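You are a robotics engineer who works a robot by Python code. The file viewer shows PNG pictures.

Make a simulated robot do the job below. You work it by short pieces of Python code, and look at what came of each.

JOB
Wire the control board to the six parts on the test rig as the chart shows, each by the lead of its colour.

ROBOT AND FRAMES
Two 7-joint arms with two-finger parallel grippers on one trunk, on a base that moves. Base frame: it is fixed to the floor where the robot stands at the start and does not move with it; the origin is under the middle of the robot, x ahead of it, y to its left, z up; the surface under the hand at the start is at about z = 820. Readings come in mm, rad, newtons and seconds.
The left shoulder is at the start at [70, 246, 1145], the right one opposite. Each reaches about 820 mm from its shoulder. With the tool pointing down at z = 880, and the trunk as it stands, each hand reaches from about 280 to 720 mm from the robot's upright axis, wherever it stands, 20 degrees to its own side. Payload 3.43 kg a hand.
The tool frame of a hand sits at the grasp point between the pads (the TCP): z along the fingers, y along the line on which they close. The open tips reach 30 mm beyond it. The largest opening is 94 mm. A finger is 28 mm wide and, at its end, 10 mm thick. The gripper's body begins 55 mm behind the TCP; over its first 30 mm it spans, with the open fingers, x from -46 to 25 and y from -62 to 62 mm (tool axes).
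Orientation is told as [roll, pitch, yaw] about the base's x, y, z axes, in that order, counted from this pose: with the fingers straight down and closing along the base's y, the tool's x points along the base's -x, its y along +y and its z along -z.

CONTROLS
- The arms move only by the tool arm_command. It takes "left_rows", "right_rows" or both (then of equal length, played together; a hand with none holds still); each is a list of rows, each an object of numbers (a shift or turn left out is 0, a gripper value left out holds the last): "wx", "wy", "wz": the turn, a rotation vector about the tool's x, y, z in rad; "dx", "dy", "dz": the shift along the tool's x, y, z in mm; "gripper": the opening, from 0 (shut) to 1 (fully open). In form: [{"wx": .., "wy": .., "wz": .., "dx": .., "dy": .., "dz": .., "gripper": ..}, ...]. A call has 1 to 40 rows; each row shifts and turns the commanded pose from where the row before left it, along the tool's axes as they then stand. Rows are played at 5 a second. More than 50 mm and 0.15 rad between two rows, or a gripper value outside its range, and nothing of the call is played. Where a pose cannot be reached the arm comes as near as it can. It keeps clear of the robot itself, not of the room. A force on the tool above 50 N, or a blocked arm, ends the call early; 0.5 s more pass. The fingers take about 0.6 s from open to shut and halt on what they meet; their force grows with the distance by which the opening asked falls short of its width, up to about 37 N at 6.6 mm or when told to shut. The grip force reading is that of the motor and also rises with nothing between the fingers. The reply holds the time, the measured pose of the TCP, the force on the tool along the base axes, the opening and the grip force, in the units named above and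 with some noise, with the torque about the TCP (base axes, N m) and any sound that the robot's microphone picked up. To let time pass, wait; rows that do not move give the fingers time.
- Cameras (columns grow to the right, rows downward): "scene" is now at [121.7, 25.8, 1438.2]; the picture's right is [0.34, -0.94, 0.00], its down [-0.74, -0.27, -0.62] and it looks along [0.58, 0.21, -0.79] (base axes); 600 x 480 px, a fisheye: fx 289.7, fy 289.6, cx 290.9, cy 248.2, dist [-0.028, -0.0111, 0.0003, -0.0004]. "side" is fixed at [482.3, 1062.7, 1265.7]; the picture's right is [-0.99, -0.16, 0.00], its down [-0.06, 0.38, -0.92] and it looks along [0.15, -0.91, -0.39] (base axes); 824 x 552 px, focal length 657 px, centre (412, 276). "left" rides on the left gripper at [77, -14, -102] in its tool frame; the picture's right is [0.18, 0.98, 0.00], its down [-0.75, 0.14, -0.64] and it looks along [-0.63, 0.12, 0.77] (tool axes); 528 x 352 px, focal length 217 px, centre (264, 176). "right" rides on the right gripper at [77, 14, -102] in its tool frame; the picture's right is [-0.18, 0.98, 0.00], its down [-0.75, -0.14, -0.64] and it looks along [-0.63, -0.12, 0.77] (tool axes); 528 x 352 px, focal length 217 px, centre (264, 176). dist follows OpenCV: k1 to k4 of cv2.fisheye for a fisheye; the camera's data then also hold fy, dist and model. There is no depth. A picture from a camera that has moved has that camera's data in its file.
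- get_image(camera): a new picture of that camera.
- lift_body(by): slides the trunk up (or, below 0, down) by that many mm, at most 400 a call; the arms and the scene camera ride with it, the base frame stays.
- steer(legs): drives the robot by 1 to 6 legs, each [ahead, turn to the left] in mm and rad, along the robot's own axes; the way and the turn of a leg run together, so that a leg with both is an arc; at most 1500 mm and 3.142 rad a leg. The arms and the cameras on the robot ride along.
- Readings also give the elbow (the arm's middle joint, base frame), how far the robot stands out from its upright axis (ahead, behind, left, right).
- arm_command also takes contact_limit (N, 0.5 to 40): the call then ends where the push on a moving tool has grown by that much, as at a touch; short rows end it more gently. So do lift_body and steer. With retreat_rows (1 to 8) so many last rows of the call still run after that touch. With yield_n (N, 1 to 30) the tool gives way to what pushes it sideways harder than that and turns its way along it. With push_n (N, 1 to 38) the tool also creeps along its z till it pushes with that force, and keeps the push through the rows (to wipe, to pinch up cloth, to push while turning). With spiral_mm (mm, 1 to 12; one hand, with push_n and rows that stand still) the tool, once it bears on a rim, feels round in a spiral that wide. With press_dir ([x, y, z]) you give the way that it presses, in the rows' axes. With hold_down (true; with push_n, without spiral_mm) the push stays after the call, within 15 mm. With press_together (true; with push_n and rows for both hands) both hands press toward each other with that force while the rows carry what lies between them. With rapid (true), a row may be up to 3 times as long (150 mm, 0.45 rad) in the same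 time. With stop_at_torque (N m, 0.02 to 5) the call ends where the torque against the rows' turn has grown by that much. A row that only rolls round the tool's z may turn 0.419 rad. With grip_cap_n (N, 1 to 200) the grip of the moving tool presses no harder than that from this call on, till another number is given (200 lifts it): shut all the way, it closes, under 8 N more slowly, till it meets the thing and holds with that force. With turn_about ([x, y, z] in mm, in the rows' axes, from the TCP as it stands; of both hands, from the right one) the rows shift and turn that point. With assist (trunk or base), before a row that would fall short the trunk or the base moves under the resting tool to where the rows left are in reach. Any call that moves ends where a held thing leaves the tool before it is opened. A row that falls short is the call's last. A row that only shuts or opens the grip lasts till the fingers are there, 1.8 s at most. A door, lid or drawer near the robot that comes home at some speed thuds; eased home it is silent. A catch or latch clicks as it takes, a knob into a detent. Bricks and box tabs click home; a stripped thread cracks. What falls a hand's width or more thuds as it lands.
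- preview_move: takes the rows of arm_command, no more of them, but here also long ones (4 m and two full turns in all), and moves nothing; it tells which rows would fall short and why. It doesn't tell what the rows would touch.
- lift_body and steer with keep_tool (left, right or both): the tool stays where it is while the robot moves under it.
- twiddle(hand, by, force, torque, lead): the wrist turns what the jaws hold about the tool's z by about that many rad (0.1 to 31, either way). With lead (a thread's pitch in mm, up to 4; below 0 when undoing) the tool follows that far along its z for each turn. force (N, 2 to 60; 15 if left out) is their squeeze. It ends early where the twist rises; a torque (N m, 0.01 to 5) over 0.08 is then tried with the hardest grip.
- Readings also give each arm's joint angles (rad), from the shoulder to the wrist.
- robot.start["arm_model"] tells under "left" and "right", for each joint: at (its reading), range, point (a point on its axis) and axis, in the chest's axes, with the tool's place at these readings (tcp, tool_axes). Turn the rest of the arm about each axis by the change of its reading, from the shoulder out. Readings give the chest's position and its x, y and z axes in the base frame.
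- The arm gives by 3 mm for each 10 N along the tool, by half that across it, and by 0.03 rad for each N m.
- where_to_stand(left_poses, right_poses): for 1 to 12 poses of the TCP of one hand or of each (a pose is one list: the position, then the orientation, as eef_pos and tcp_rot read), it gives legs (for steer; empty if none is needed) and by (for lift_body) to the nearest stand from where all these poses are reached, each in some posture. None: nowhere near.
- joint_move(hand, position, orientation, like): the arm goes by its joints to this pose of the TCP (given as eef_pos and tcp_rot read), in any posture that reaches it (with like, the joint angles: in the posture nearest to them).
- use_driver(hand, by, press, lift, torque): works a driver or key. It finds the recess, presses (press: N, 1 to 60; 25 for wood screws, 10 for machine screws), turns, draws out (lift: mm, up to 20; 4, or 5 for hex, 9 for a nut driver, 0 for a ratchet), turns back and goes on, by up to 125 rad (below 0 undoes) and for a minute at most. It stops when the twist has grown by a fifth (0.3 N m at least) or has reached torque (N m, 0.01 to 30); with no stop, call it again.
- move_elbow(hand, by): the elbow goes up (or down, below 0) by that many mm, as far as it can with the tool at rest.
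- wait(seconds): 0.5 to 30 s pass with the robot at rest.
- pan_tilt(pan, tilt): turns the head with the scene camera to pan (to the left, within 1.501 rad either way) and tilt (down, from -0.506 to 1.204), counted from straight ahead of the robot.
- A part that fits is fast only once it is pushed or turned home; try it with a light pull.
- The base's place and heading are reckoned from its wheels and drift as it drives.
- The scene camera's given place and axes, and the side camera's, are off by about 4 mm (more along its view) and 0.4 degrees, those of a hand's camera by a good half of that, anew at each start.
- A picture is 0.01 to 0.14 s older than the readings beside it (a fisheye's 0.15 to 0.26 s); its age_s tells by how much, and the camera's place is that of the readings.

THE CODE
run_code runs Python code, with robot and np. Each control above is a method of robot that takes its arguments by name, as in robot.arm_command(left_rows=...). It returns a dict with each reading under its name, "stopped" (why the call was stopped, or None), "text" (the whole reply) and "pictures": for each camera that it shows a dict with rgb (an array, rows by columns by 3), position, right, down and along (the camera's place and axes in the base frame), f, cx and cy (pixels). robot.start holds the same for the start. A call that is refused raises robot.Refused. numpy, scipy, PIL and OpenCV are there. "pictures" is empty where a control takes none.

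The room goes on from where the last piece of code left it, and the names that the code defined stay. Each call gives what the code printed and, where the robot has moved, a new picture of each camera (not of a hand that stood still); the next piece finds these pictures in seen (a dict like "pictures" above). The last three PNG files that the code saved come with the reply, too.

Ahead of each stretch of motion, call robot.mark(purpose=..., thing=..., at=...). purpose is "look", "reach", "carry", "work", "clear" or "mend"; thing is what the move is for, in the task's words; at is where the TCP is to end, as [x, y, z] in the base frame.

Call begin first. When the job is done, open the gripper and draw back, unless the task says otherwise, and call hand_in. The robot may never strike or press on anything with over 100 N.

Request:
begin()

```text
The code runs in /workdir/runs/start0.
time_s: 0.0
left_eef_pos: [518.3, 319.3, 1188.8]
left_tcp_rot: [0.001, 0.001, 0.0]
left_wrist_force: [-0.6, 0.3, -0.5]
left_torque: [0.01, 0.01, 0.0]
left_finger_gap: 93.9
left_finger_force: 0.0
left_joint angles: [2.758, 0.553, 0.405, 1.429, -0.051, -1.854, 0.85]
left_elbow: [187.0, 386.7, 1368.2]
right_eef_pos: [474.0, -121.6, 1116.9]
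right_tcp_rot: [0.001, 0.001, -0.003]
right_wrist_force: [0.1, 0.8, -0.2]
right_torque: [0.0, 0.0, 0.02]
right_finger_gap: 94.3
right_finger_force: 0.1
right_joint angles: [2.515, 0.483, 0.881, 1.724, 1.862, 1.648, -2.772]
right_elbow: [242.6, -359.9, 1350.0]
trunk travel left (down, up): [-725.0, 115.0]
robot x, y, heading: [1.8, 0.5, 0.002]
stands out: [579.0, 272.0, 462.0, 438.0]
chest position: [0.4, -1.5, 1145.4]
chest axes: [[1.0, 0.0, -0.0001], [0.0, 1.0, -0.0001], [0.0001, 0.0001, 1.0]]
head pan, tilt: [0.346, 0.906]
at 0 s; pictures: scene, right, left, side
```

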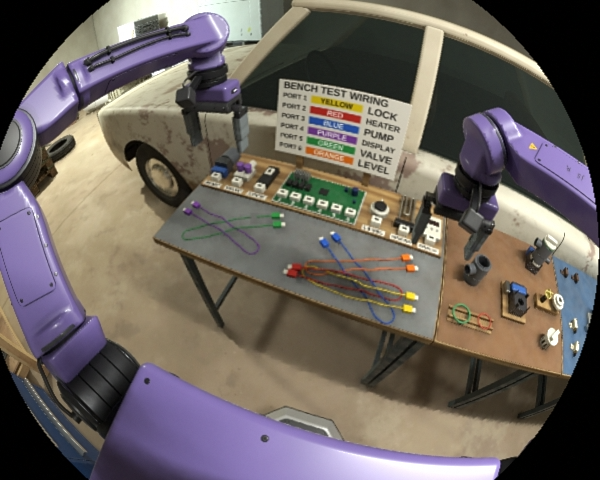

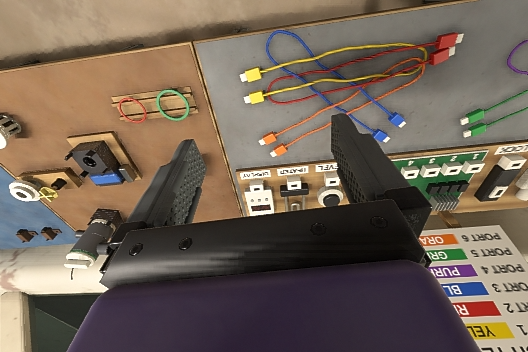

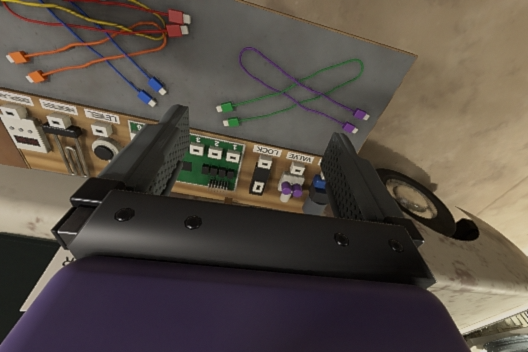

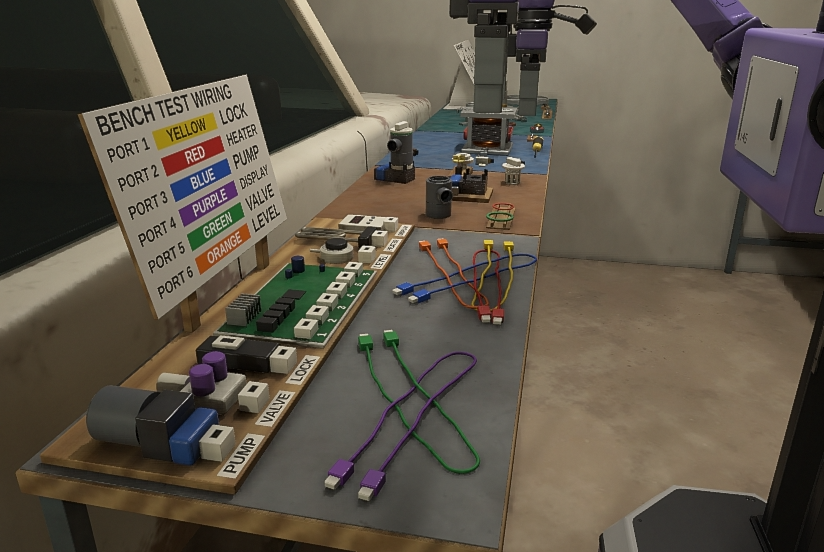

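```python
import numpy as np, cv2
from PIL import Image
print(robot.start.keys())
P=robot.start['pictures']
for k,v in P.items():
    print(k,{a:(b if a!='rgb' else b.shape) for a,b in v.items()})
print(robot.start['arm_model'])
def crop(pic,x0,y0,x1,y1,s,name,grid=True):
    im=pic['rgb'] if isinstance(pic,dict) else pic
    c=cv2.resize(np.ascontiguousarray(im[y0:y1,x0:x1]),None,fx=s,fy=s,interpolation=cv2.INTER_CUBIC)
    if grid:
        st=10 if s>=6 else (20 if s>=3 else 50)
        for x in range((x0//st+1)*st,x1,st):
            X=int((x-x0+0.5)*s); cv2.line(c,(X,0),(X,6),(255,255,0),1); cv2.putText(c,str(x),(X-12,18),cv2.FONT_HERSHEY_SIMPLEX,0.38,(255,255,0),1)
        for y in range((y0//st+1)*st,y1,st):
            Y=int((y-y0+0.5)*s); cv2.line(c,(0,Y),(6,Y),(255,255,0),1); cv2.putText(c,str(y),(8,Y+4),cv2.FONT_HERSHEY_SIMPLEX,0.38,(255,255,0),1)
    Image.fromarray(c).save(name)
crop(P['scene'],150,130,460,340,4,'a.png')
crop(P['side'],60,200,560,520,3,'b.png')
crop(P['right'],220,10,528,230,4,'c.png')
```

```text
dict_keys(['stopped', 'text', 'time_s', 'left_eef_pos', 'left_tcp_rot', 'left_wrist_force', 'left_torque', 'left_finger_gap', 'left_finger_force', 'left_joint angles', 'left_elbow', 'right_eef_pos', 'right_tcp_rot', 'right_wrist_force', 'right_torque', 'right_finger_gap', 'right_finger_force', 'right_joint angles', 'right_elbow', 'trunk travel left (down, up)', 'robot x, y, heading', 'stands out', 'chest position', 'chest axes', 'head pan, tilt', 'pictures', 'arm_model'])
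scene {'position': array([ 121.7,   25.8, 1438.2]), 'right': array([ 0.3391, -0.9407,  0.    ]), 'down': array([-0.7401, -0.2668, -0.6174]), 'along': array([ 0.5808,  0.2093, -0.7867]), 'f': 289.7, 'cx': 290.9, 'cy': 248.2, 'fy': 289.6, 'dist': array([-0.028 , -0.0111,  0.0003, -0.0004]), 'model': 'fisheye', 'age_s': 0.213, 'rgb': (480, 600, 3)}
right {'position': array([ 395.8, -108.7, 1216.6]), 'right': array([0.1849, 0.9828, 0.0018]), 'down': array([ 0.7523, -0.1426,  0.6432]), 'along': array([ 0.6323, -0.1175, -0.7658]), 'f': 216.8, 'cx': 264.0, 'cy': 176.0, 'age_s': 0.03, 'rgb': (352, 528, 3)}
left {'position': array([ 441.4,  303.4, 1290.5]), 'right': array([-0.1838,  0.983 ,  0.0011]), 'down': array([0.7541, 0.1402, 0.6417]), 'along': array([ 0.6306,  0.1188, -0.7669]), 'f': 216.8, 'cx': 264.0, 'cy': 176.0, 'age_s': 0.049, 'rgb': (352, 528, 3)}
side {'position': array([ 482.3, 1062.7, 1265.7]), 'right': array([-0.9866, -0.1631,  0.    ]), 'down': array([-0.063 ,  0.381 , -0.9224]), 'along': array([ 0.1505, -0.91  , -0.3862]), 'f': 656.8, 'cx': 412.0, 'cy': 276.0, 'age_s': 0.058, 'rgb': (552, 824, 3)}
{'left': {'at': [2.7571, 0.55275, 0.40492, 1.4303, -0.05061, -1.85424, 0.84945], 'range': [[-1.15192, 2.96706], [-0.40143, 2.56563], [-2.56563, 2.56563], [0.03491, 2.51327], [-2.86234, 2.86234], [-2.86234, 2.86234], [-3.00197, 3.00197]], 'point': [[69.8, 177.0, 0.1], [69.8, 246.2, 0.1], [97.6, 291.8, 68.6], [189.8, 388.3, 224.0], [298.6, 377.4, 243.5], [518.1, 318.6, 234.2], [518.1, 318.7, 179.2]], 'axis': [[0.0, -1.0, -0.0001], [-0.9271, 0.0, 0.3749], [-0.3191, -0.525, -0.7891], [0.1844, 0.7823, -0.595], [-0.9652, 0.2585, 0.0408], [-0.6503, -0.5721, 0.4998], [0.0001, -0.0008, 1.0]], 'slides': [False, False, False, False, False, False, False], 'tcp': [518.1, 318.8, 44.2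], 'tool_axes': [[-1.0, 0.0003, 0.0001], [0.0003, 1.0, 0.0008], [-0.0001, 0.0008, -1.0]]}, 'right': {'at': [2.51415, 0.48276, 0.88157, 1.72421, 1.86296, 1.64811, -2.77158], 'range': [[-1.15192, 2.96706], [-0.40143, 2.56563], [-2.56563, 2.56563], [0.03491, 2.51327], [-2.86234, 2.86234], [-2.86234, 2.86234], [-3.00197, 3.00197]], 'point': [[69.8, -177.1, 0.1], [69.8, -246.4, 0.1], [115.0, -286.7, 62.3], [241.9, -360.5, 205.2], [328.6, -291.1, 205.3], [473.5, -121.4, 161.7], [473.6, -121.4, 106.7]], 'axis': [[0.0, -1.0, -0.0001], [0.8096, 0.0, -0.5869], [0.5198, -0.4643, 0.7171], [-0.4515, 0.5632, 0.692], [0.6373, 0.7464, -0.1917], [-0.3118, 0.8078, -0.5003], [0.0008, 0.0001, -1.0]], 'slides': [False, False, False, False, False, False, False], 'tcp': [473.7, -121.4, -28.3], 'tool_axes': [[-1.0, 0.0012, -0.0008], [0.0012, 1.0, 0.0001], [0.0008, 0.0001, -1.0]]}}
at 0 s; pictures: a.png, b.png, c.png
```

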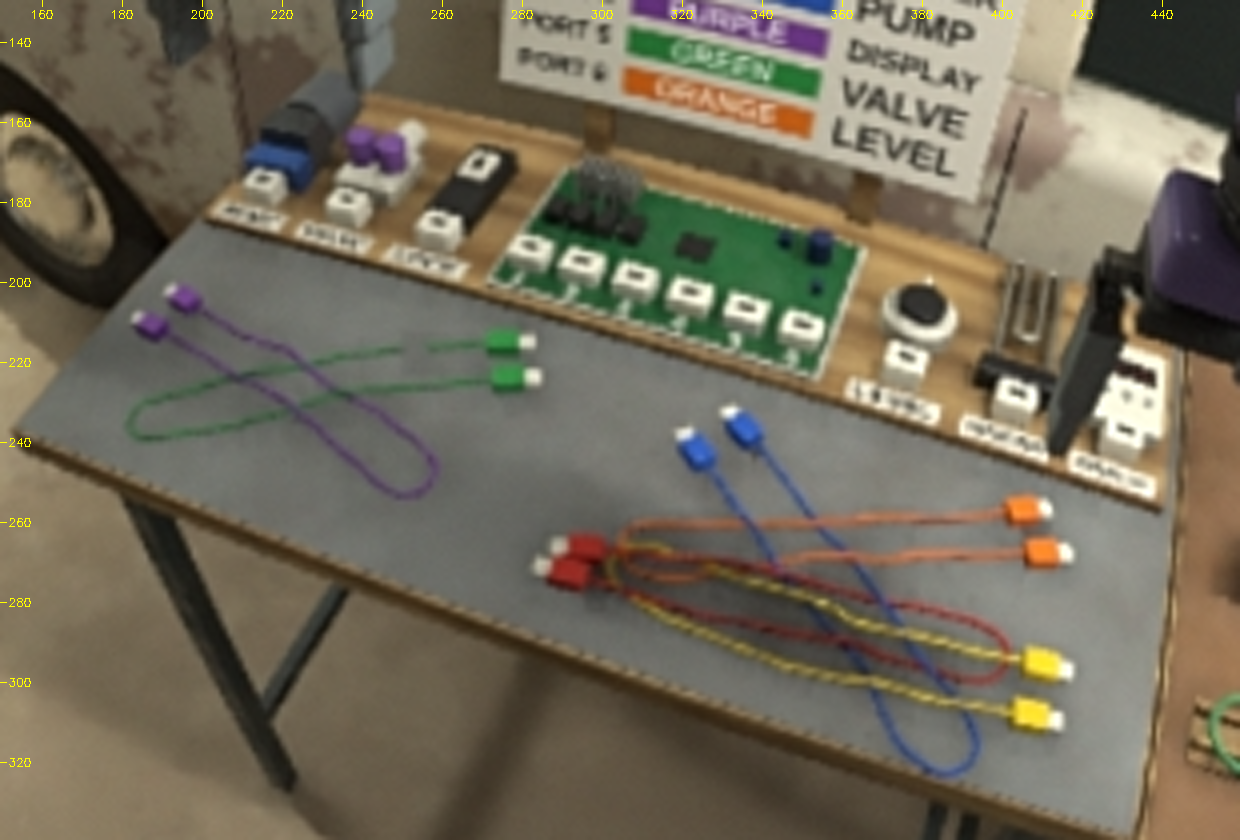

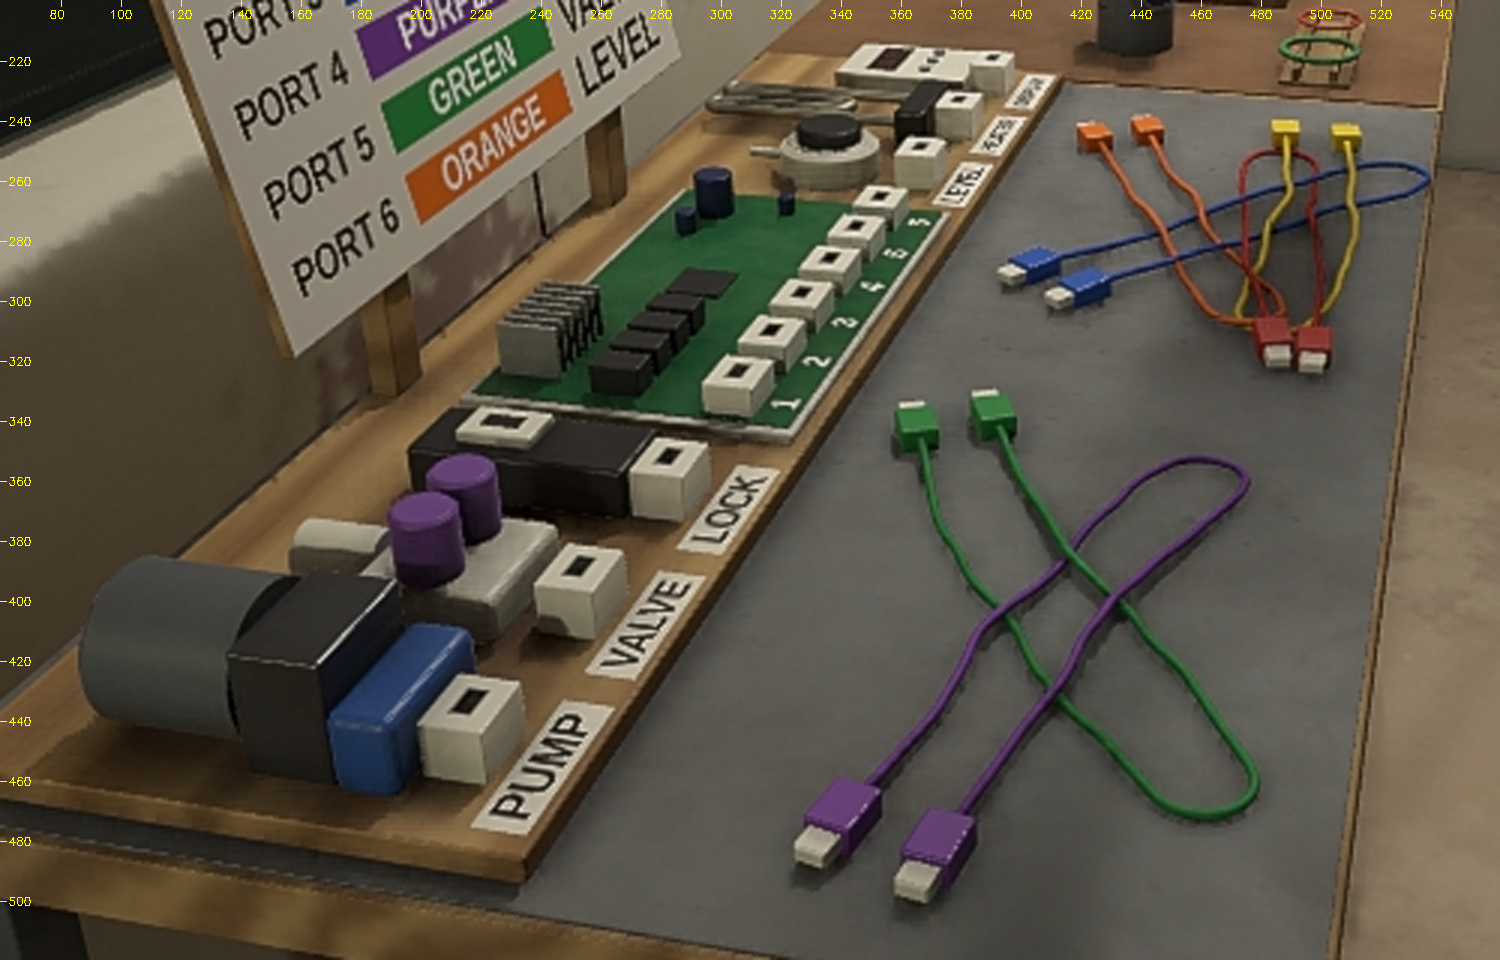

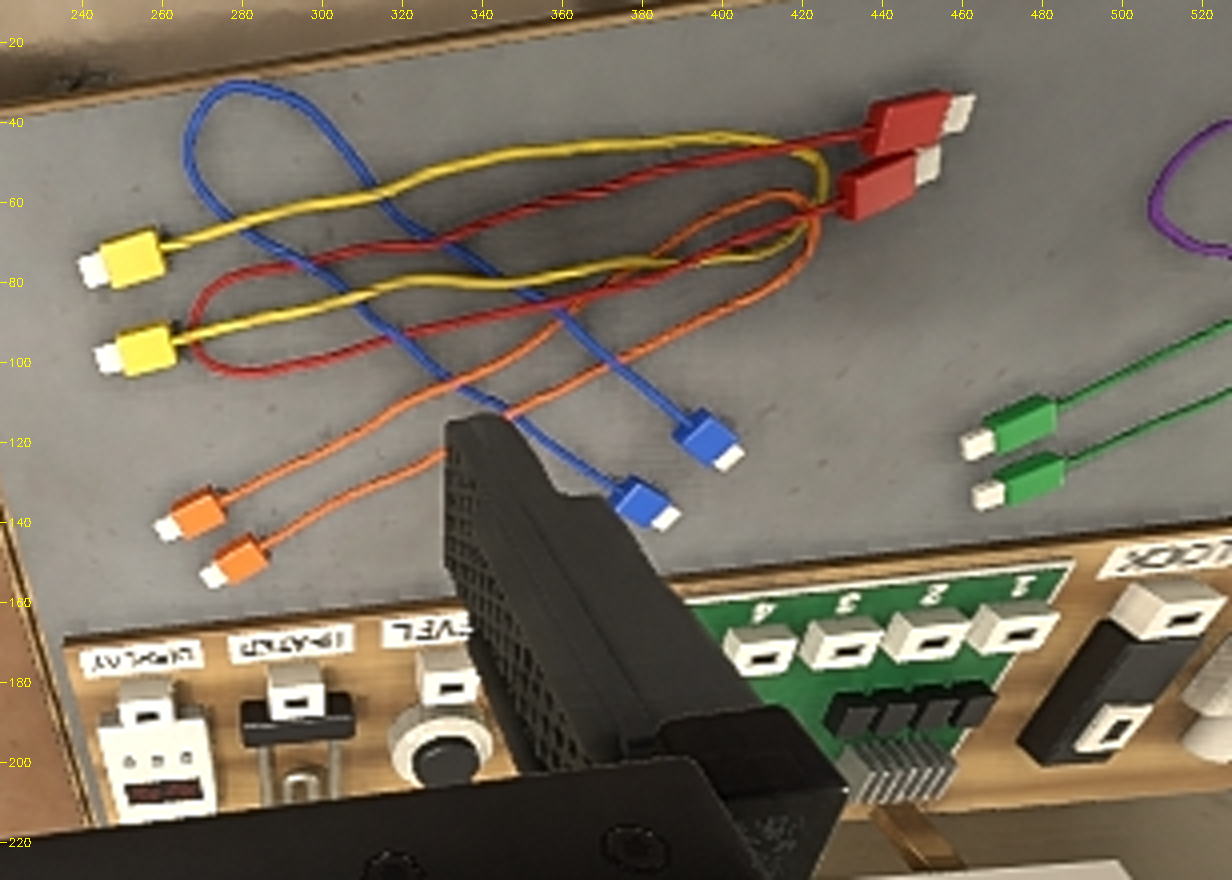

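```python
import time
def grab(cam,n=4):
    ims=[];ps=[]
    for i in range(n):
        r=robot.get_image(camera=cam)
        p=r['pictures'][cam]; ims.append(p['rgb'].astype(np.float32)); ps.append(p)
    q=dict(ps[-1]); q['rgb']=np.clip(np.mean(ims,0),0,255).astype(np.uint8)
    for k in ['position','right','down','along']:
        q[k]=np.mean([p[k] for p in ps],0)
    return q
r=robot.get_image(camera='scene'); print(r.keys(), r['text'])
A0={c:grab(c,6) for c in ['scene','side','left','right']}
crop(A0['scene'],270,70,420,185,7,'a.png')
crop(A0['left'],0,0,420,220,3,'b.png')
crop(A0['side'],380,225,550,335,8,'c.png')
```

```text
dict_keys(['stopped', 'text', 'taken', 'pictures']) taken
at 0 s; pictures: a.png, b.png, c.png
```

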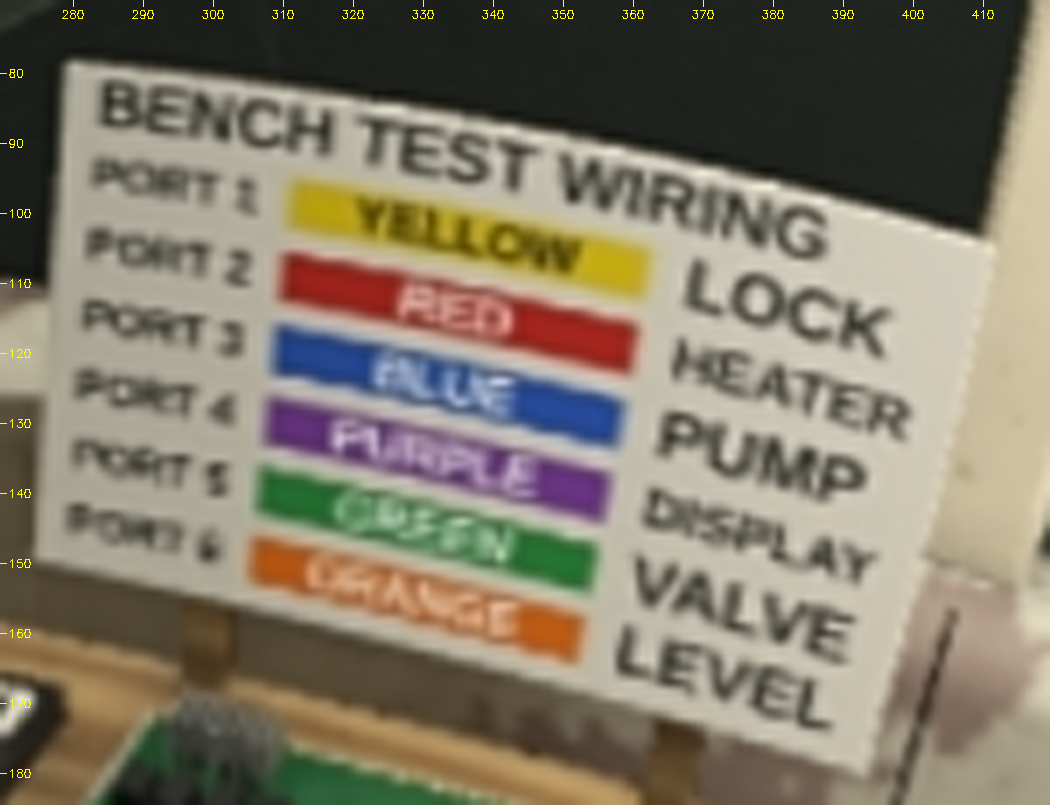

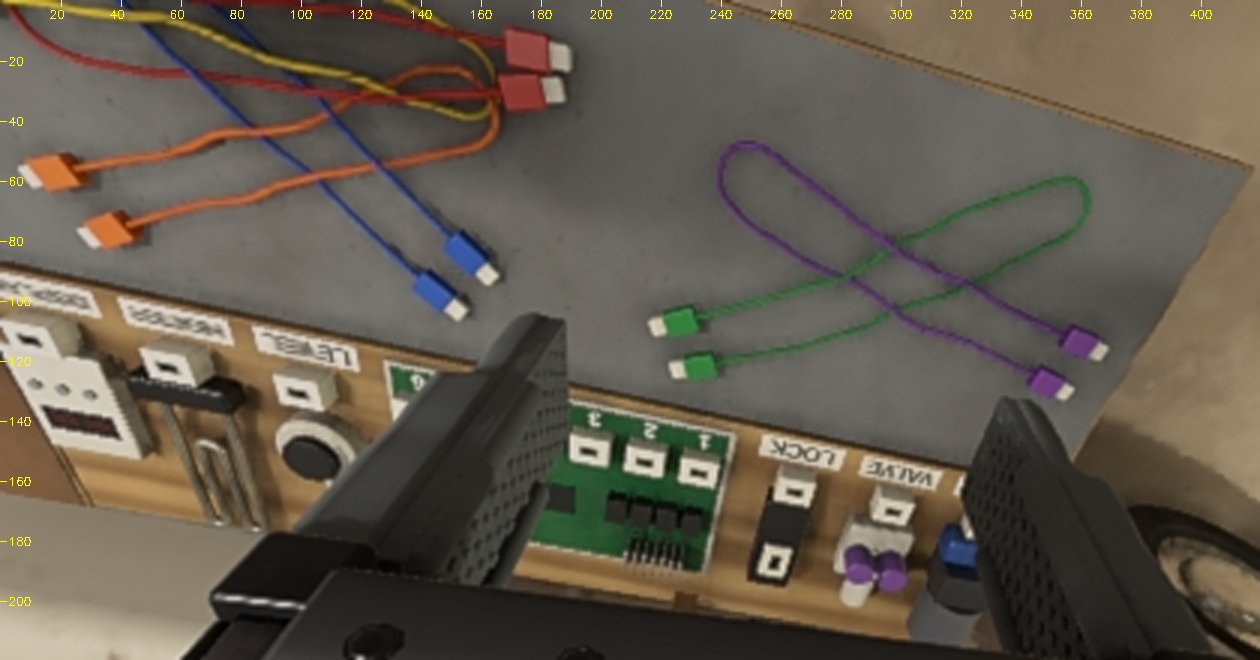

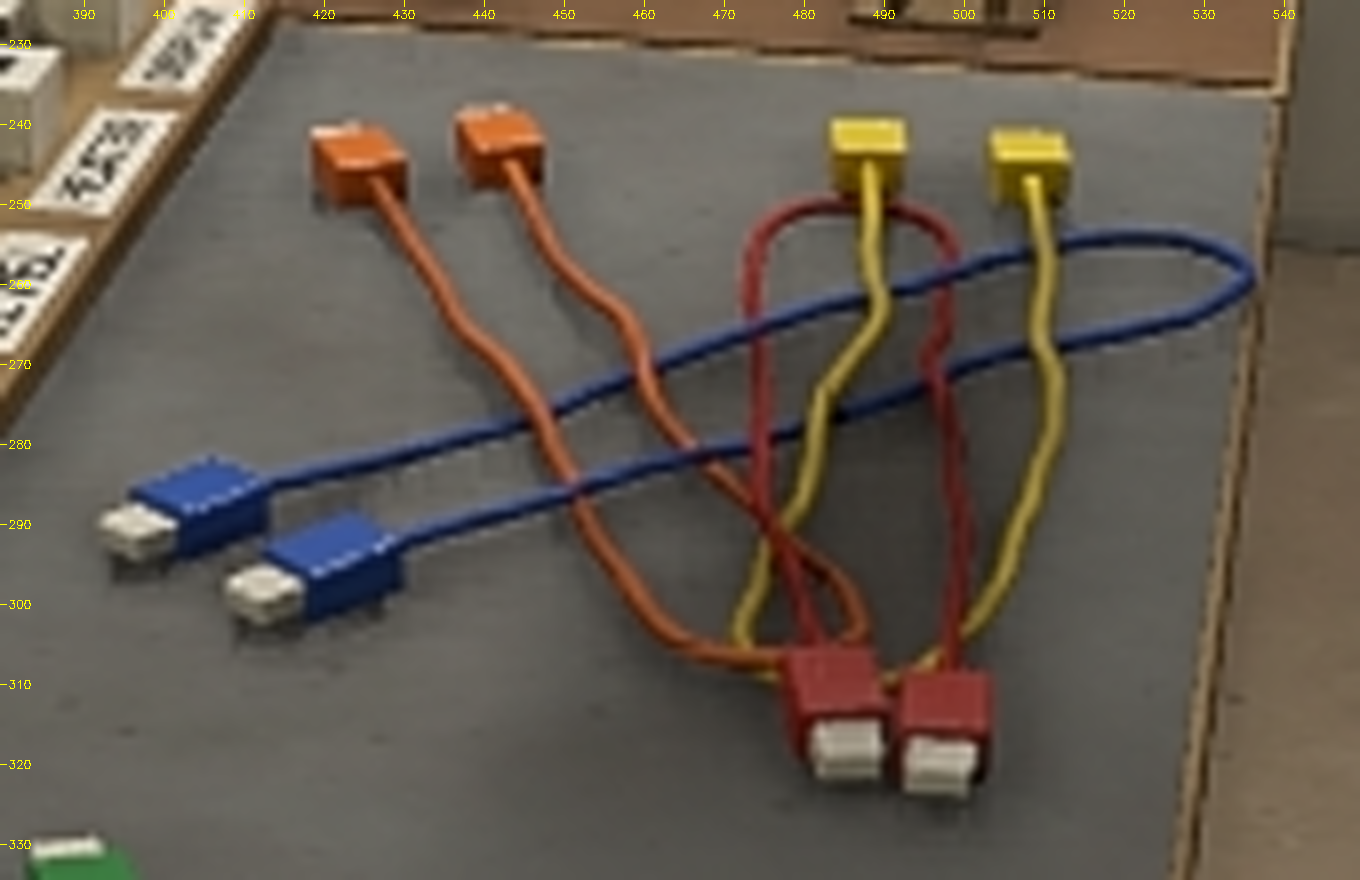

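```python
from scipy.spatial.transform import Rotation as Rot
def camR(p): 
    M=np.array([p['right'],p['down'],p['along']],float); U,_,Vt=np.linalg.svd(M); return U@Vt
def proj(p,X):
    X=np.atleast_2d(np.array(X,float)); c=(X-p['position'])@camR(p).T
    if p.get('model')=='fisheye':
        r=np.hypot(c[:,0],c[:,1]); th=np.arctan2(r,c[:,2]); k=p['dist']
        td=th*(1+k[0]*th**2+k[1]*th**4+k[2]*th**6+k[3]*th**8)
        o=np.c_[p['cx']+p['f']*td*c[:,0]/r, p['cy']+p['fy']*td*c[:,1]/r]
    else: o=np.c_[p['cx']+p['f']*c[:,0]/c[:,2], p['cy']+p['f']*c[:,1]/c[:,2]]
    return o
def ray(p,u,v):
    if p.get('model')=='fisheye':
        x=(u-p['cx'])/p['f'];y=(v-p['cy'])/p['fy'];td=np.hypot(x,y);th=td;k=p['dist']
        for i in range(20): th=td/(1+k[0]*th**2+k[1]*th**4+k[2]*th**6+k[3]*th**8)
        d=np.array([np.sin(th)*x/td,np.sin(th)*y/td,np.cos(th)])
    else: d=np.array([(u-p['cx'])/p['f'],(v-p['cy'])/p['f'],1])
    d=camR(p).T@d; return d/np.linalg.norm(d)
def onz(p,u,v,z):
    d=ray(p,u,v); return p['position']+d*(z-p['position'][2])/d[2]
def tri(obs):
    A=np.zeros((3,3));b=np.zeros(3)
    for p,u,v in obs:
        d=ray(p,u,v);M=np.eye(3)-np.outer(d,d);A+=M;b+=M@p['position']
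    X=np.linalg.solve(A,b); return X,[np.round(proj(p,X)[0]-[u,v],1).tolist() for p,u,v in obs]
np.set_printoptions(precision=2,suppress=True,linewidth=160)
crop(A0['side'],185,315,345,470,7,'a.png')
crop(A0['side'],280,205,420,345,8,'b.png')
crop(A0['right'],235,140,528,215,5,'c.png')
```

```text
at 0 s; pictures: a.png, b.png, c.png
```

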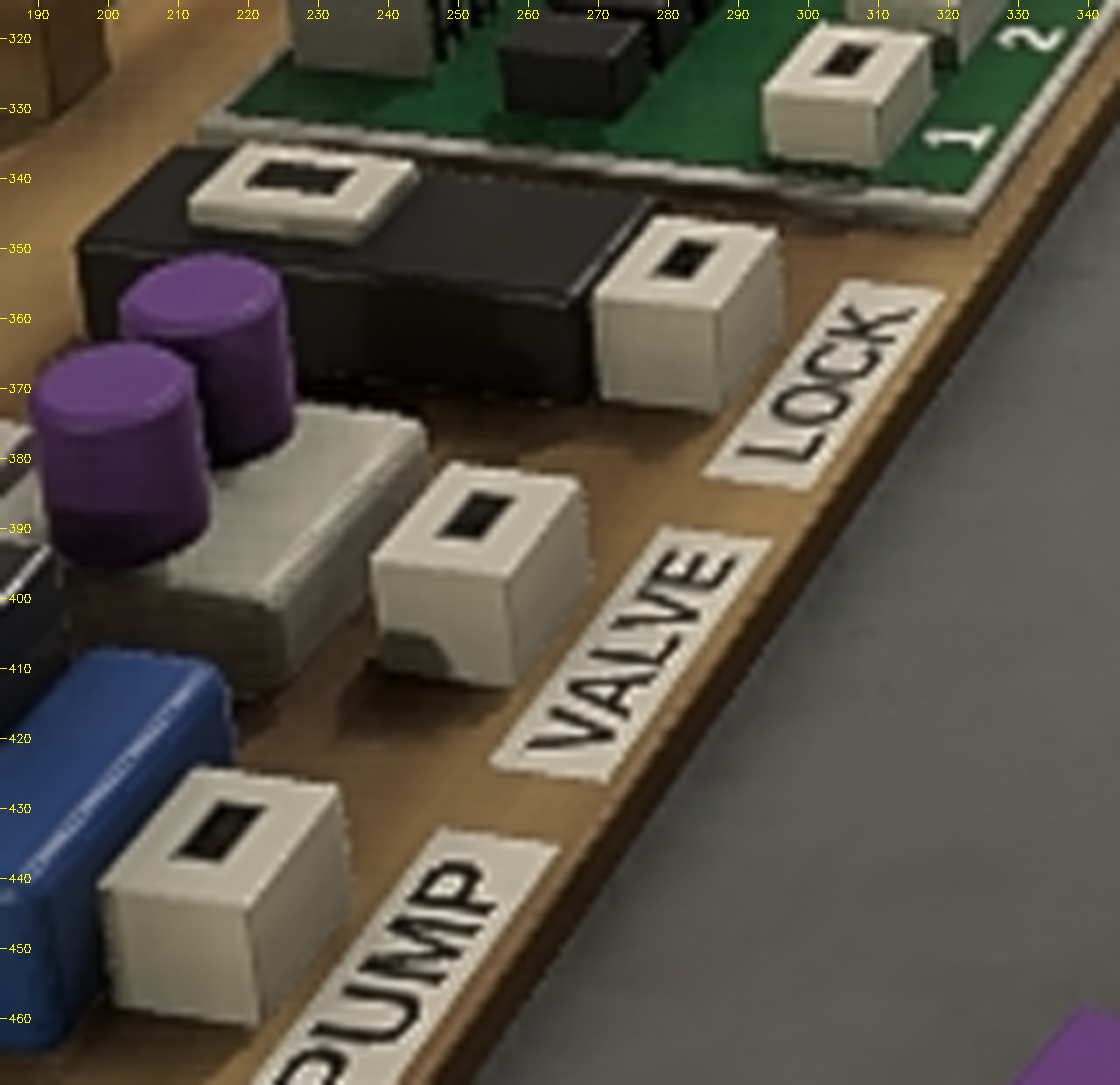

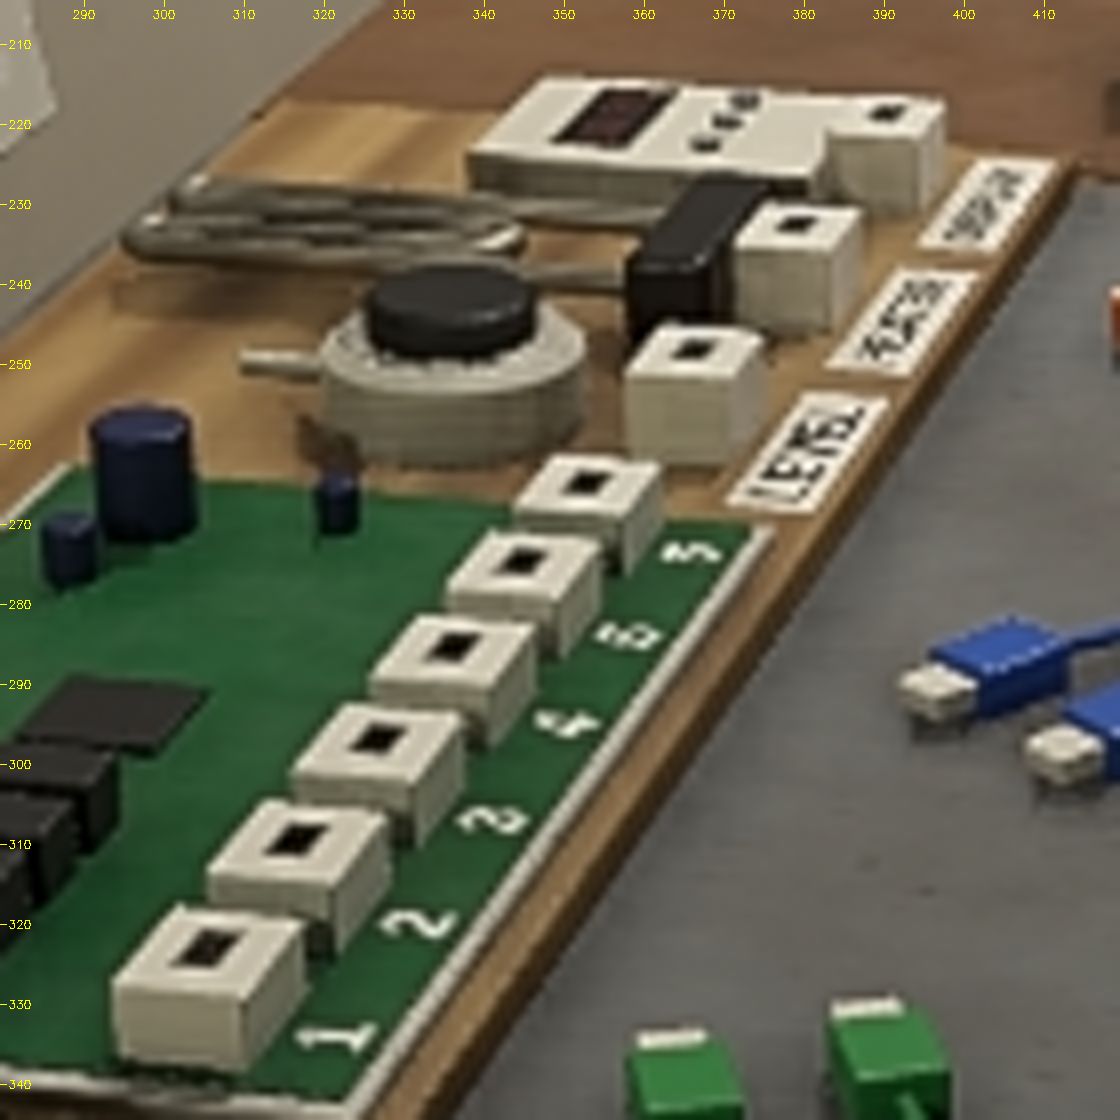

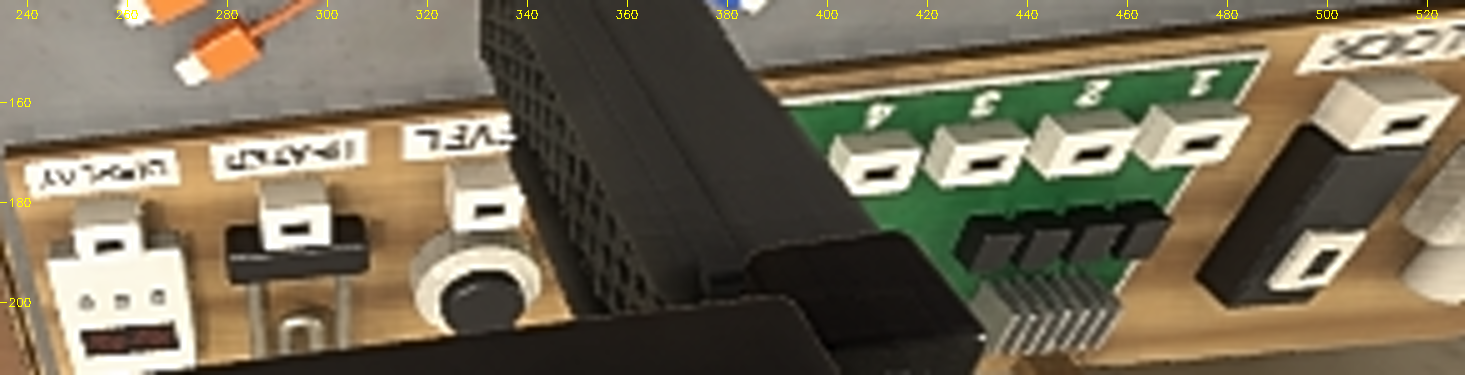

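```python
def darkc(p,u,v,ru=4,rv=3):
    g=p['rgb'].astype(float).mean(2)
    for it in range(3):
        x0,x1,y0,y1=int(round(u-ru)),int(round(u+ru))+1,int(round(v-rv)),int(round(v+rv))+1
        w=g[y0:y1,x0:x1]; hi=np.percentile(w,80); lo=w.min()
        ww=np.clip((hi-w)/(hi-lo)-0.3,0,None)
        yy,xx=np.mgrid[y0:y1,x0:x1]; u=(ww*xx).sum()/ww.sum(); v=(ww*yy).sum()/ww.sum()
    return u,v
O={'side':{'PUMP':(215.8,433.5),'VALVE':(252.7,388.2),'LOCK':(282.3,351.7),'1':(305.6,323.2),'2':(316.7,309.5),'3':(326.8,296.8),'4':(336,285.3),'5':(344.8,274.6),'6':(353,264.8),'LEVEL':(366,248),'HEATER':(379,232.4),'DISPLAY':(390.4,218.5)},
'right':{'DISPLAY':(256.3,188.7),'HEATER':(293.6,185.3),'LEVEL':(332.3,181.5),'4':(410.6,174.2),'3':(431.5,172.2),'2':(452.5,170.4),'1':(474,168.4),'LOCK':(515.5,164.4)},
'left':{'DISPLAY':(9.7,112.8),'HEATER':(55.2,121.7),'LEVEL':(98.7,130.2),'3':(196.2,150),'2':(214.6,153.4),'1':(232.5,157),'LOCK':(264.6,163.6),'VALVE':(297.5,169.7)},
'scene':{'PUMP':(215.5,174),'VALVE':(236,179),'LOCK':(259,184.8),'1':(282.3,191),'2':(295,194.3),'3':(308.2,198),'4':(322,202),'5':(336,206),'6':(350,210.3),'LEVEL':(376,218.3),'HEATER':(403.5,227.3),'DISPLAY':(431,237)}}
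OB={}
for c in O:
    for k,(u,v) in O[c].items():
        ru,rv={'side':(5,3),'right':(4,2),'left':(4,2),'scene':(3,1.6)}[c]
        if c=='side' and k in('PUMP','VALVE'): ru,rv=7,5
        if c=='side' and k in('LEVEL','HEATER','DISPLAY','5','6'): ru,rv=3,2
        uv=darkc(A0[c],u,v,ru,rv); OB.setdefault(k,{})[c]=uv
        if np.hypot(uv[0]-u,uv[1]-v)>0.8: print('moved',c,k,uv,(u,v))
for k in OB:
    X,res=tri([(A0[c],u+.5,v+.5) for c,(u,v) in OB[k].items()]); print(k,X,list(OB[k]),res)
for k in OB:
    X,res=tri([(A0[c],u,v) for c,(u,v) in OB[k].items()]); print(k,X,list(OB[k]),res)
```

```text
moved side DISPLAY (np.float64(390.1396302241054), np.float64(216.67796829452692)) (390.4, 218.5)
moved right 1 (np.float64(474.8132877543941), np.float64(168.31806487049028)) (474, 168.4)
moved scene PUMP (np.float64(214.9556181754139), np.float64(170.74568510038748)) (215.5, 174)
moved scene VALVE (np.float64(236.48272413337608), np.float64(178.24357934066762)) (236, 179)
moved scene LOCK (np.float64(260.4543549320446), np.float64(184.15946448959164)) (259, 184.8)
moved scene 3 (np.float64(309.3348721913945), np.float64(197.63288001455464)) (308.2, 198)
moved scene 4 (np.float64(323.1522359197487), np.float64(201.514672467972)) (322, 202)
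moved scene 5 (np.float64(337.10109094467003), np.float64(205.70792035614696)) (336, 206)
PUMP [776.54 539.13 855.14] ['side', 'scene'] [[-2.4, -2.5], [-0.4, 0.9]]
VALVE [769.83 451.45 851.49] ['side', 'left', 'scene'] [[0.3, 0.7], [-1.0, 0.1], [-0.6, -0.2]]
LOCK [765.39 363.36 851.42] ['side', 'right', 'left', 'scene'] [[-0.2, 0.5], [-0.4, -0.4], [-1.4, 0.3], [-1.1, -0.3]]
1 [759.87 283.17 851.69] ['side', 'right', 'left', 'scene'] [[0.3, 0.9], [-0.0, -0.6], [-0.8, 0.2], [-0.3, -0.6]]
2 [756.92 239.83 851.93] ['side', 'right', 'left', 'scene'] [[0.4, 1.1], [0.2, -0.7], [-0.6, 0.2], [0.0, -0.8]]
3 [754.7  194.85 852.61] ['side', 'right', 'left', 'scene'] [[0.4, 0.6], [-0.3, -0.3], [-0.8, 0.4], [-0.5, -0.3]]
4 [752.2  150.14 853.55] ['side', 'right', 'scene'] [[0.5, 0.2], [-0.6, 0.1], [-0.3, -0.3]]
5 [750.45 105.26 852.55] ['side', 'scene'] [[0.3, 0.3], [0.1, -0.2]]
6 [746.29  63.67 852.65] ['side', 'scene'] [[0.8, 0.9], [0.3, -0.7]]
LEVEL [741.34 -16.31 853.38] ['side', 'right', 'left', 'scene'] [[1.0, 1.0], [-0.2, -0.2], [-0.2, 0.5], [0.1, -0.6]]
HEATER [ 735.48 -102.68  855.11] ['side', 'right', 'left', 'scene'] [[1.1, 1.3], [-0.1, -0.1], [-0.6, 0.6], [0.0, -0.7]]
DISPLAY [ 729.57 -187.97  856.93] ['side', 'right', 'left', 'scene'] [[1.7, 2.1], [-0.2, 0.4], [-1.0, 0.7], [-0.0, -1.0]]
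PUMP [776.23 540.69 857.07] ['side', 'scene'] [[-2.5, -2.6], [-0.4, 1.0]]
VALVE [769.51 451.54 852.33] ['side', 'left', 'scene'] [[0.9, 0.7], [-0.3, 0.7], [-0.2, 0.1]]
LOCK [765.15 363.27 851.62] ['side', 'right', 'left', 'scene'] [[0.5, 0.8], [0.2, 0.1], [-1.0, 0.7], [-0.6, 0.2]]
1 [759.61 283.09 851.94] ['side', 'right', 'left', 'scene'] [[1.0, 1.2], [0.6, -0.1], [-0.3, 0.7], [0.2, -0.1]]
2 [756.65 239.75 852.2 ] ['side', 'right', 'left', 'scene'] [[1.1, 1.5], [0.8, -0.2], [-0.2, 0.6], [0.5, -0.3]]
3 [754.44 194.8  852.9 ] ['side', 'right', 'left', 'scene'] [[1.0, 1.0], [0.3, 0.2], [-0.3, 0.9], [-0.0, 0.2]]
4 [752.52 150.69 853.7 ] ['side', 'right', 'scene'] [[0.7, 0.7], [0.1, 0.7], [0.1, 0.0]]
5 [750.68 106.97 854.  ] ['side', 'scene'] [[0.3, 0.4], [0.1, -0.3]]
6 [746.55  65.41 854.08] ['side', 'scene'] [[0.9, 1.0], [0.3, -0.7]]
LEVEL [741.08 -16.2  853.75] ['side', 'right', 'left', 'scene'] [[1.6, 1.3], [0.4, 0.3], [0.2, 1.0], [0.5, -0.2]]
HEATER [ 735.21 -102.47  855.52] ['side', 'right', 'left', 'scene'] [[1.7, 1.7], [0.5, 0.4], [-0.2, 1.1], [0.5, -0.3]]
DISPLAY [ 729.26 -187.6   857.43] ['side', 'right', 'left', 'scene'] [[2.3, 2.5], [0.4, 0.9], [-0.6, 1.2], [0.4, -0.5]]
at 0 s; pictures: none, as the robot has not moved
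```

```python
crop(A0['side'],315,450,395,510,14,'a.png')
crop(A0['side'],350,320,410,360,16,'b.png')
crop(A0['right'],380,25,500,145,9,'c.png')
```

```text
at 0 s; pictures: a.png, b.png, c.png
```

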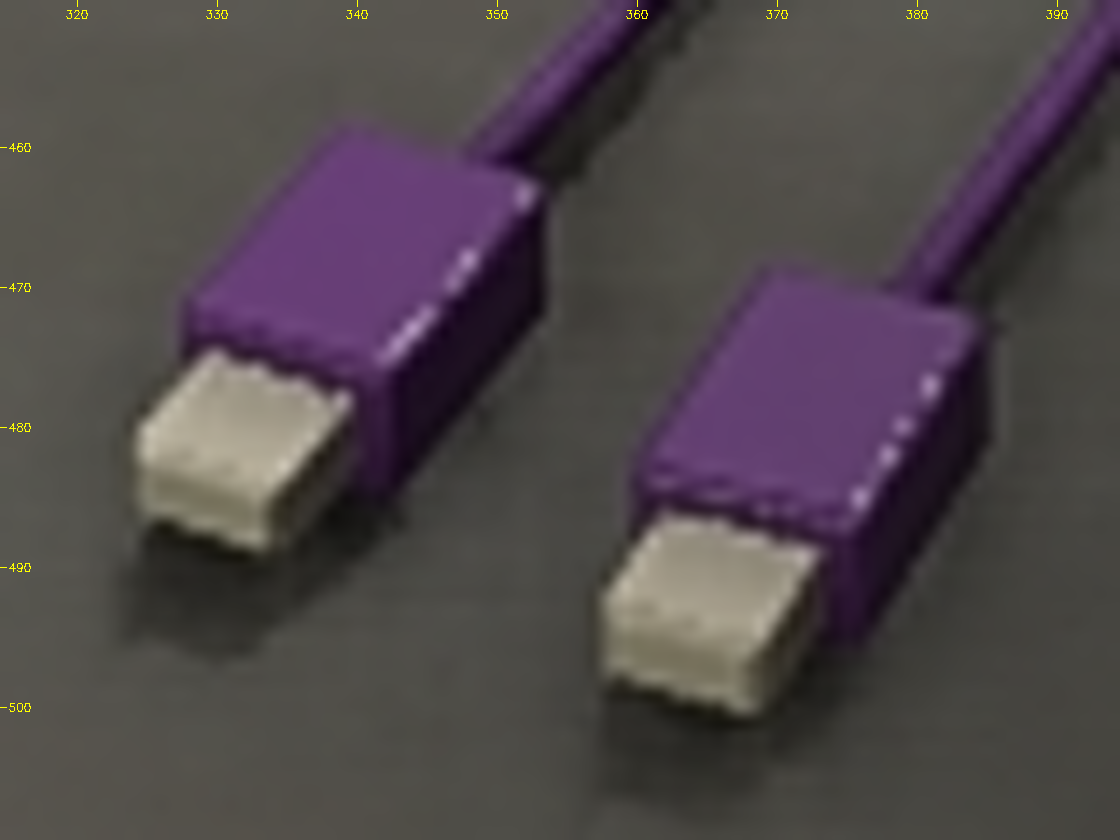

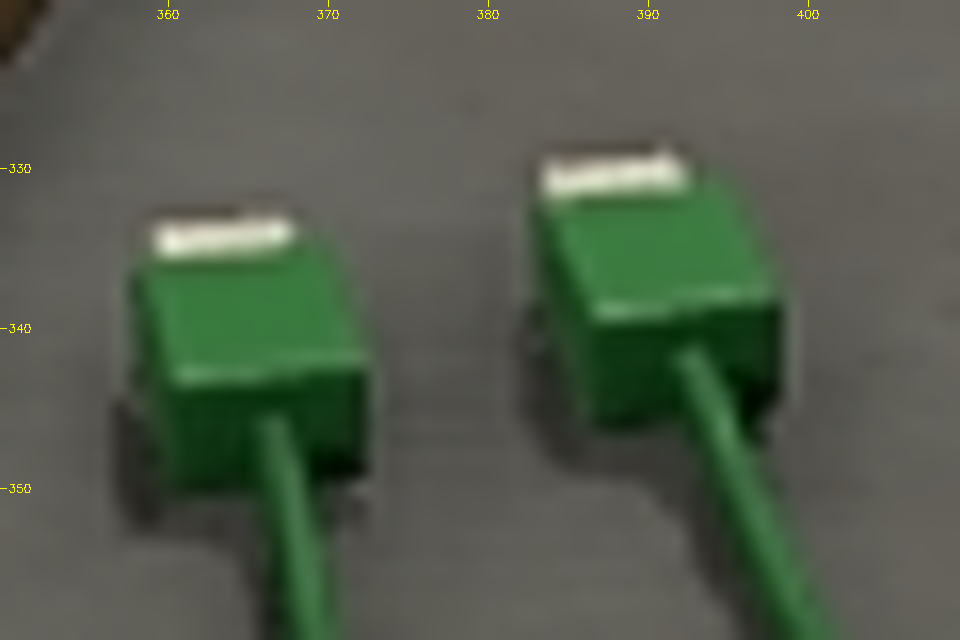

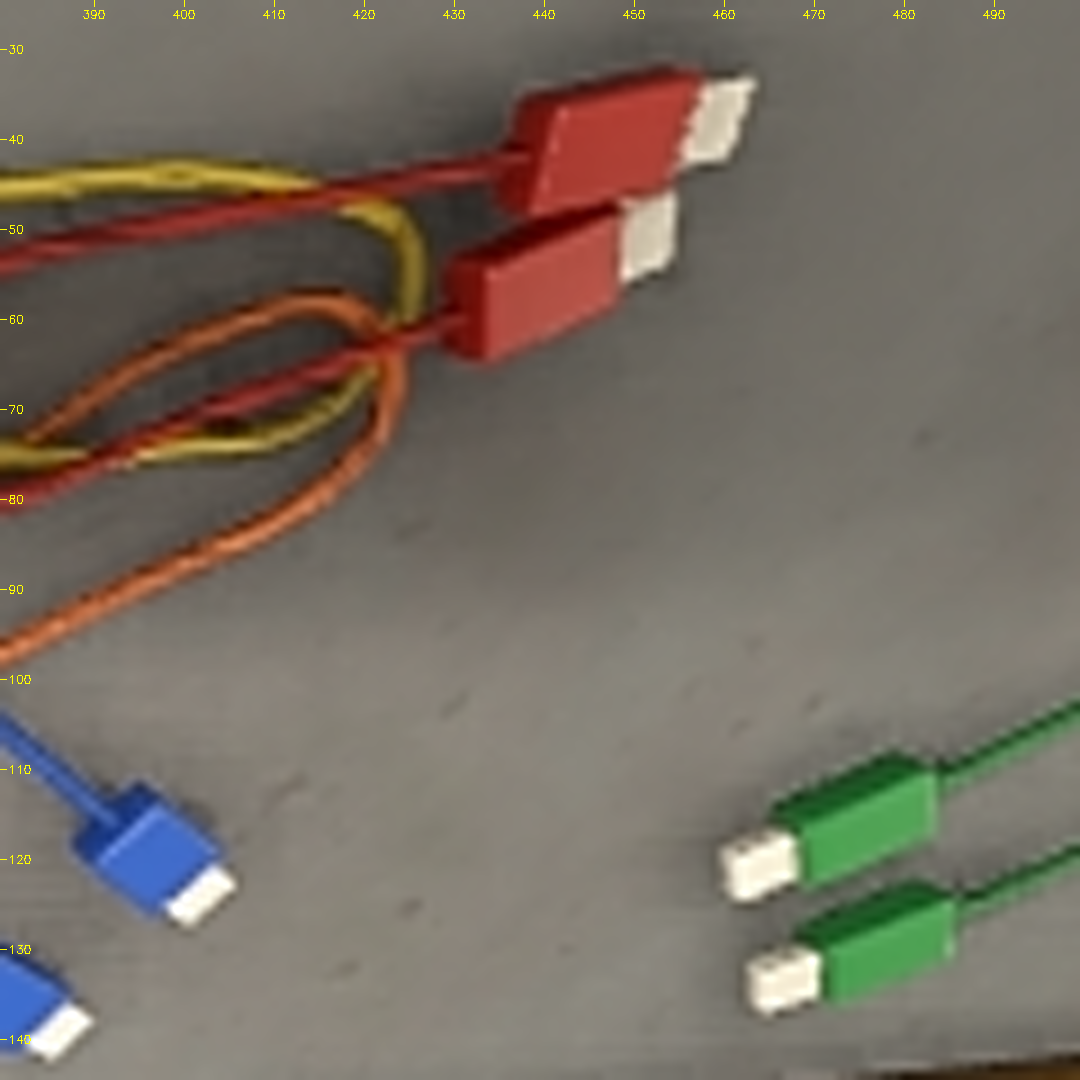

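```python
S,Rr,L,Sc=A0['side'],A0['right'],A0['left'],A0['scene']
def T(*o): 
    return tri([(p,u+.5,v+.5) for p,u,v in o])
print('green A rear corners'); 
print(T((S,386.5,338.8),(Rr,483.5,117)));print(T((S,398,337.8),(Rr,484,110.5)))
print('green B');print(T((S,360.5,343),(Rr,485.3,130.5)));print(T((S,372.3,342),(Rr,486,124.5)))
for z in(830,):
    for n,pts in {'purp1':[(339,458),(353.3,462.3),(342,476),(327.5,471)],'purp2':[(369.5,468),(385,472),(375.5,487),(360,483)],'gA':[(386.5,338.8),(398,337.8),(395,330.5),(383,331.7)]}.items():
        q=np.array([onz(S,u+.5,v+.5,z) for u,v in pts]); print(n,q,[np.linalg.norm(q[i]-q[i-1]) for i in range(4)])
    q=np.array([onz(S,u+.5,v+.5,z-2.5) for u,v in [(329.5,474.3),(339.7,477.7),(334,485),(324.3,481)]]); print(q,[np.linalg.norm(q[i]-q[i-1]) for i in range(4)])
# socket dims
for n,pts in {'pump':[(212.3,424.3),(233,426.7),(220,444.3),(198.7,441)],'hole':[(214.7,429),(222.7,429.7),(216.8,438),(208.8,437.3)],'valve':[(248.5,380.5),(267.3,382.7),(257,396.3),(237.5,394.3)],'p1':[(301.7,318),(317.5,319.3),(309.7,329.5),(293.7,328)]}.items():
    q=np.array([onz(S,u+.5,v+.5,852) for u,v in pts]); print(n,q,[np.linalg.norm(q[i]-q[i-1]) for i in range(4)])
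# top-down rectified views
def ortho(p,z,x0=430,x1=900,y0=-260,y1=620,s=1.6):
    ys=np.arange(y1,y0,-1/s);xs=np.arange(x1,x0,-1/s);Y,X=np.meshgrid(ys,xs)
    uv=proj(p,np.c_[X.ravel(),Y.ravel(),np.full(X.size,z)])-.5
    im=cv2.remap(p['rgb'],uv[:,0].reshape(X.shape).astype(np.float32),uv[:,1].reshape(X.shape).astype(np.float32),cv2.INTER_CUBIC)
    st=50 if s<4 else 10
    for x in range((x0//st+1)*st,x1,st):
        r=int((x1-x)*s);cv2.line(im,(0,r),(8,r),(255,255,0),1);cv2.putText(im,str(x),(10,r+4),0,0.4,(255,255,0),1)
    for y in range((y0//st+1)*st,y1,st):
        c=int((y1-y)*s);cv2.line(im,(c,0),(c,8),(255,255,0),1);cv2.putText(im,str(y),(c-12,20),0,0.4,(255,255,0),1)
    return im
Image.fromarray(ortho(Sc,824)).save('a.png');Image.fromarray(ortho(L,824)).save('b.png');Image.fromarray(ortho(Rr,824)).save('c.png')
```

```text
green A rear corners
(array([649.16, 268.9 , 830.96]), [[-0.2, -0.1], [0.0, -0.2]])
(array([634.33, 263.46, 831.25]), [[-0.5, -0.3], [0.1, -0.5]])
green B
(array([681.98, 286.06, 830.46]), [[-0.0, -0.0], [0.0, -0.0]])
(array([666.97, 280.77, 830.85]), [[-0.3, -0.2], [0.0, -0.3]])
purp1 [[646.32 529.57 830.  ]
 [630.09 533.83 830.  ]
 [636.05 556.08 830.  ]
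 [652.36 551.16 830.  ]] [np.float64(22.415048057716092), np.float64(16.783444540910363), np.float64(23.038868201220435), np.float64(17.038720345906334)]
purp2 [[611.78 539.8  830.  ]
 [595.1  543.23 830.  ]
 [599.81 566.3  830.  ]
 [616.   563.17 830.  ]] [np.float64(23.74757908713566), np.float64(17.020193949572466), np.float64(23.5455545283591), np.float64(16.49187581091104)]
gA [[649.17 267.48 830.  ]
 [633.86 261.97 830.  ]
 [642.11 240.97 830.  ]
 [658.31 247.39 830.  ]] [np.float64(22.072964903893123), np.float64(16.270428382695023), np.float64(22.55655465393111), np.float64(17.42465612435173)]
[[649.96 552.74 827.5 ]
 [638.53 556.01 827.5 ]
 [641.24 567.28 827.5 ]
 [652.28 563.21 827.5 ]] [np.float64(10.72684737153522), np.float64(11.883978574141418), np.float64(11.594534291703594), np.float64(11.759692526051891)]
pump [[784.96 524.52 852.  ]
 [761.61 524.96 852.  ]
 [762.37 555.21 852.  ]
 [786.08 553.66 852.  ]] [np.float64(29.1625761390223), np.float64(23.35928010438795), np.float64(30.25581225985955), np.float64(23.75681528433369)]
hole [[778.86 531.89 852.  ]
 [770.08 531.67 852.  ]
 [770.05 545.97 852.  ]
 [778.66 546.21 852.  ]] [np.float64(14.323442579550441), np.float64(8.780390669754608), np.float64(14.303383696482614), np.float64(8.61410201748641)]
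valve [[780.95 435.82 852.  ]
 [757.31 436.81 852.  ]
 [758.4  466.1  852.  ]
 [781.86 465.82 852.  ]] [np.float64(30.014280819185856), np.float64(23.668740905257163), np.float64(29.30285609342976), np.float64(23.458894131164588)]
p1 [[771.16 266.52 852.  ]
 [747.94 266.83 852.  ]
 [749.32 298.54 852.  ]
 [772.29 297.83 852.  ]] [np.float64(31.337153978881254), np.float64(23.22611544650982), np.float64(31.73767946818867), np.float64(22.98174989270902)]
at 0 s; pictures: a.png, b.png, c.png
```

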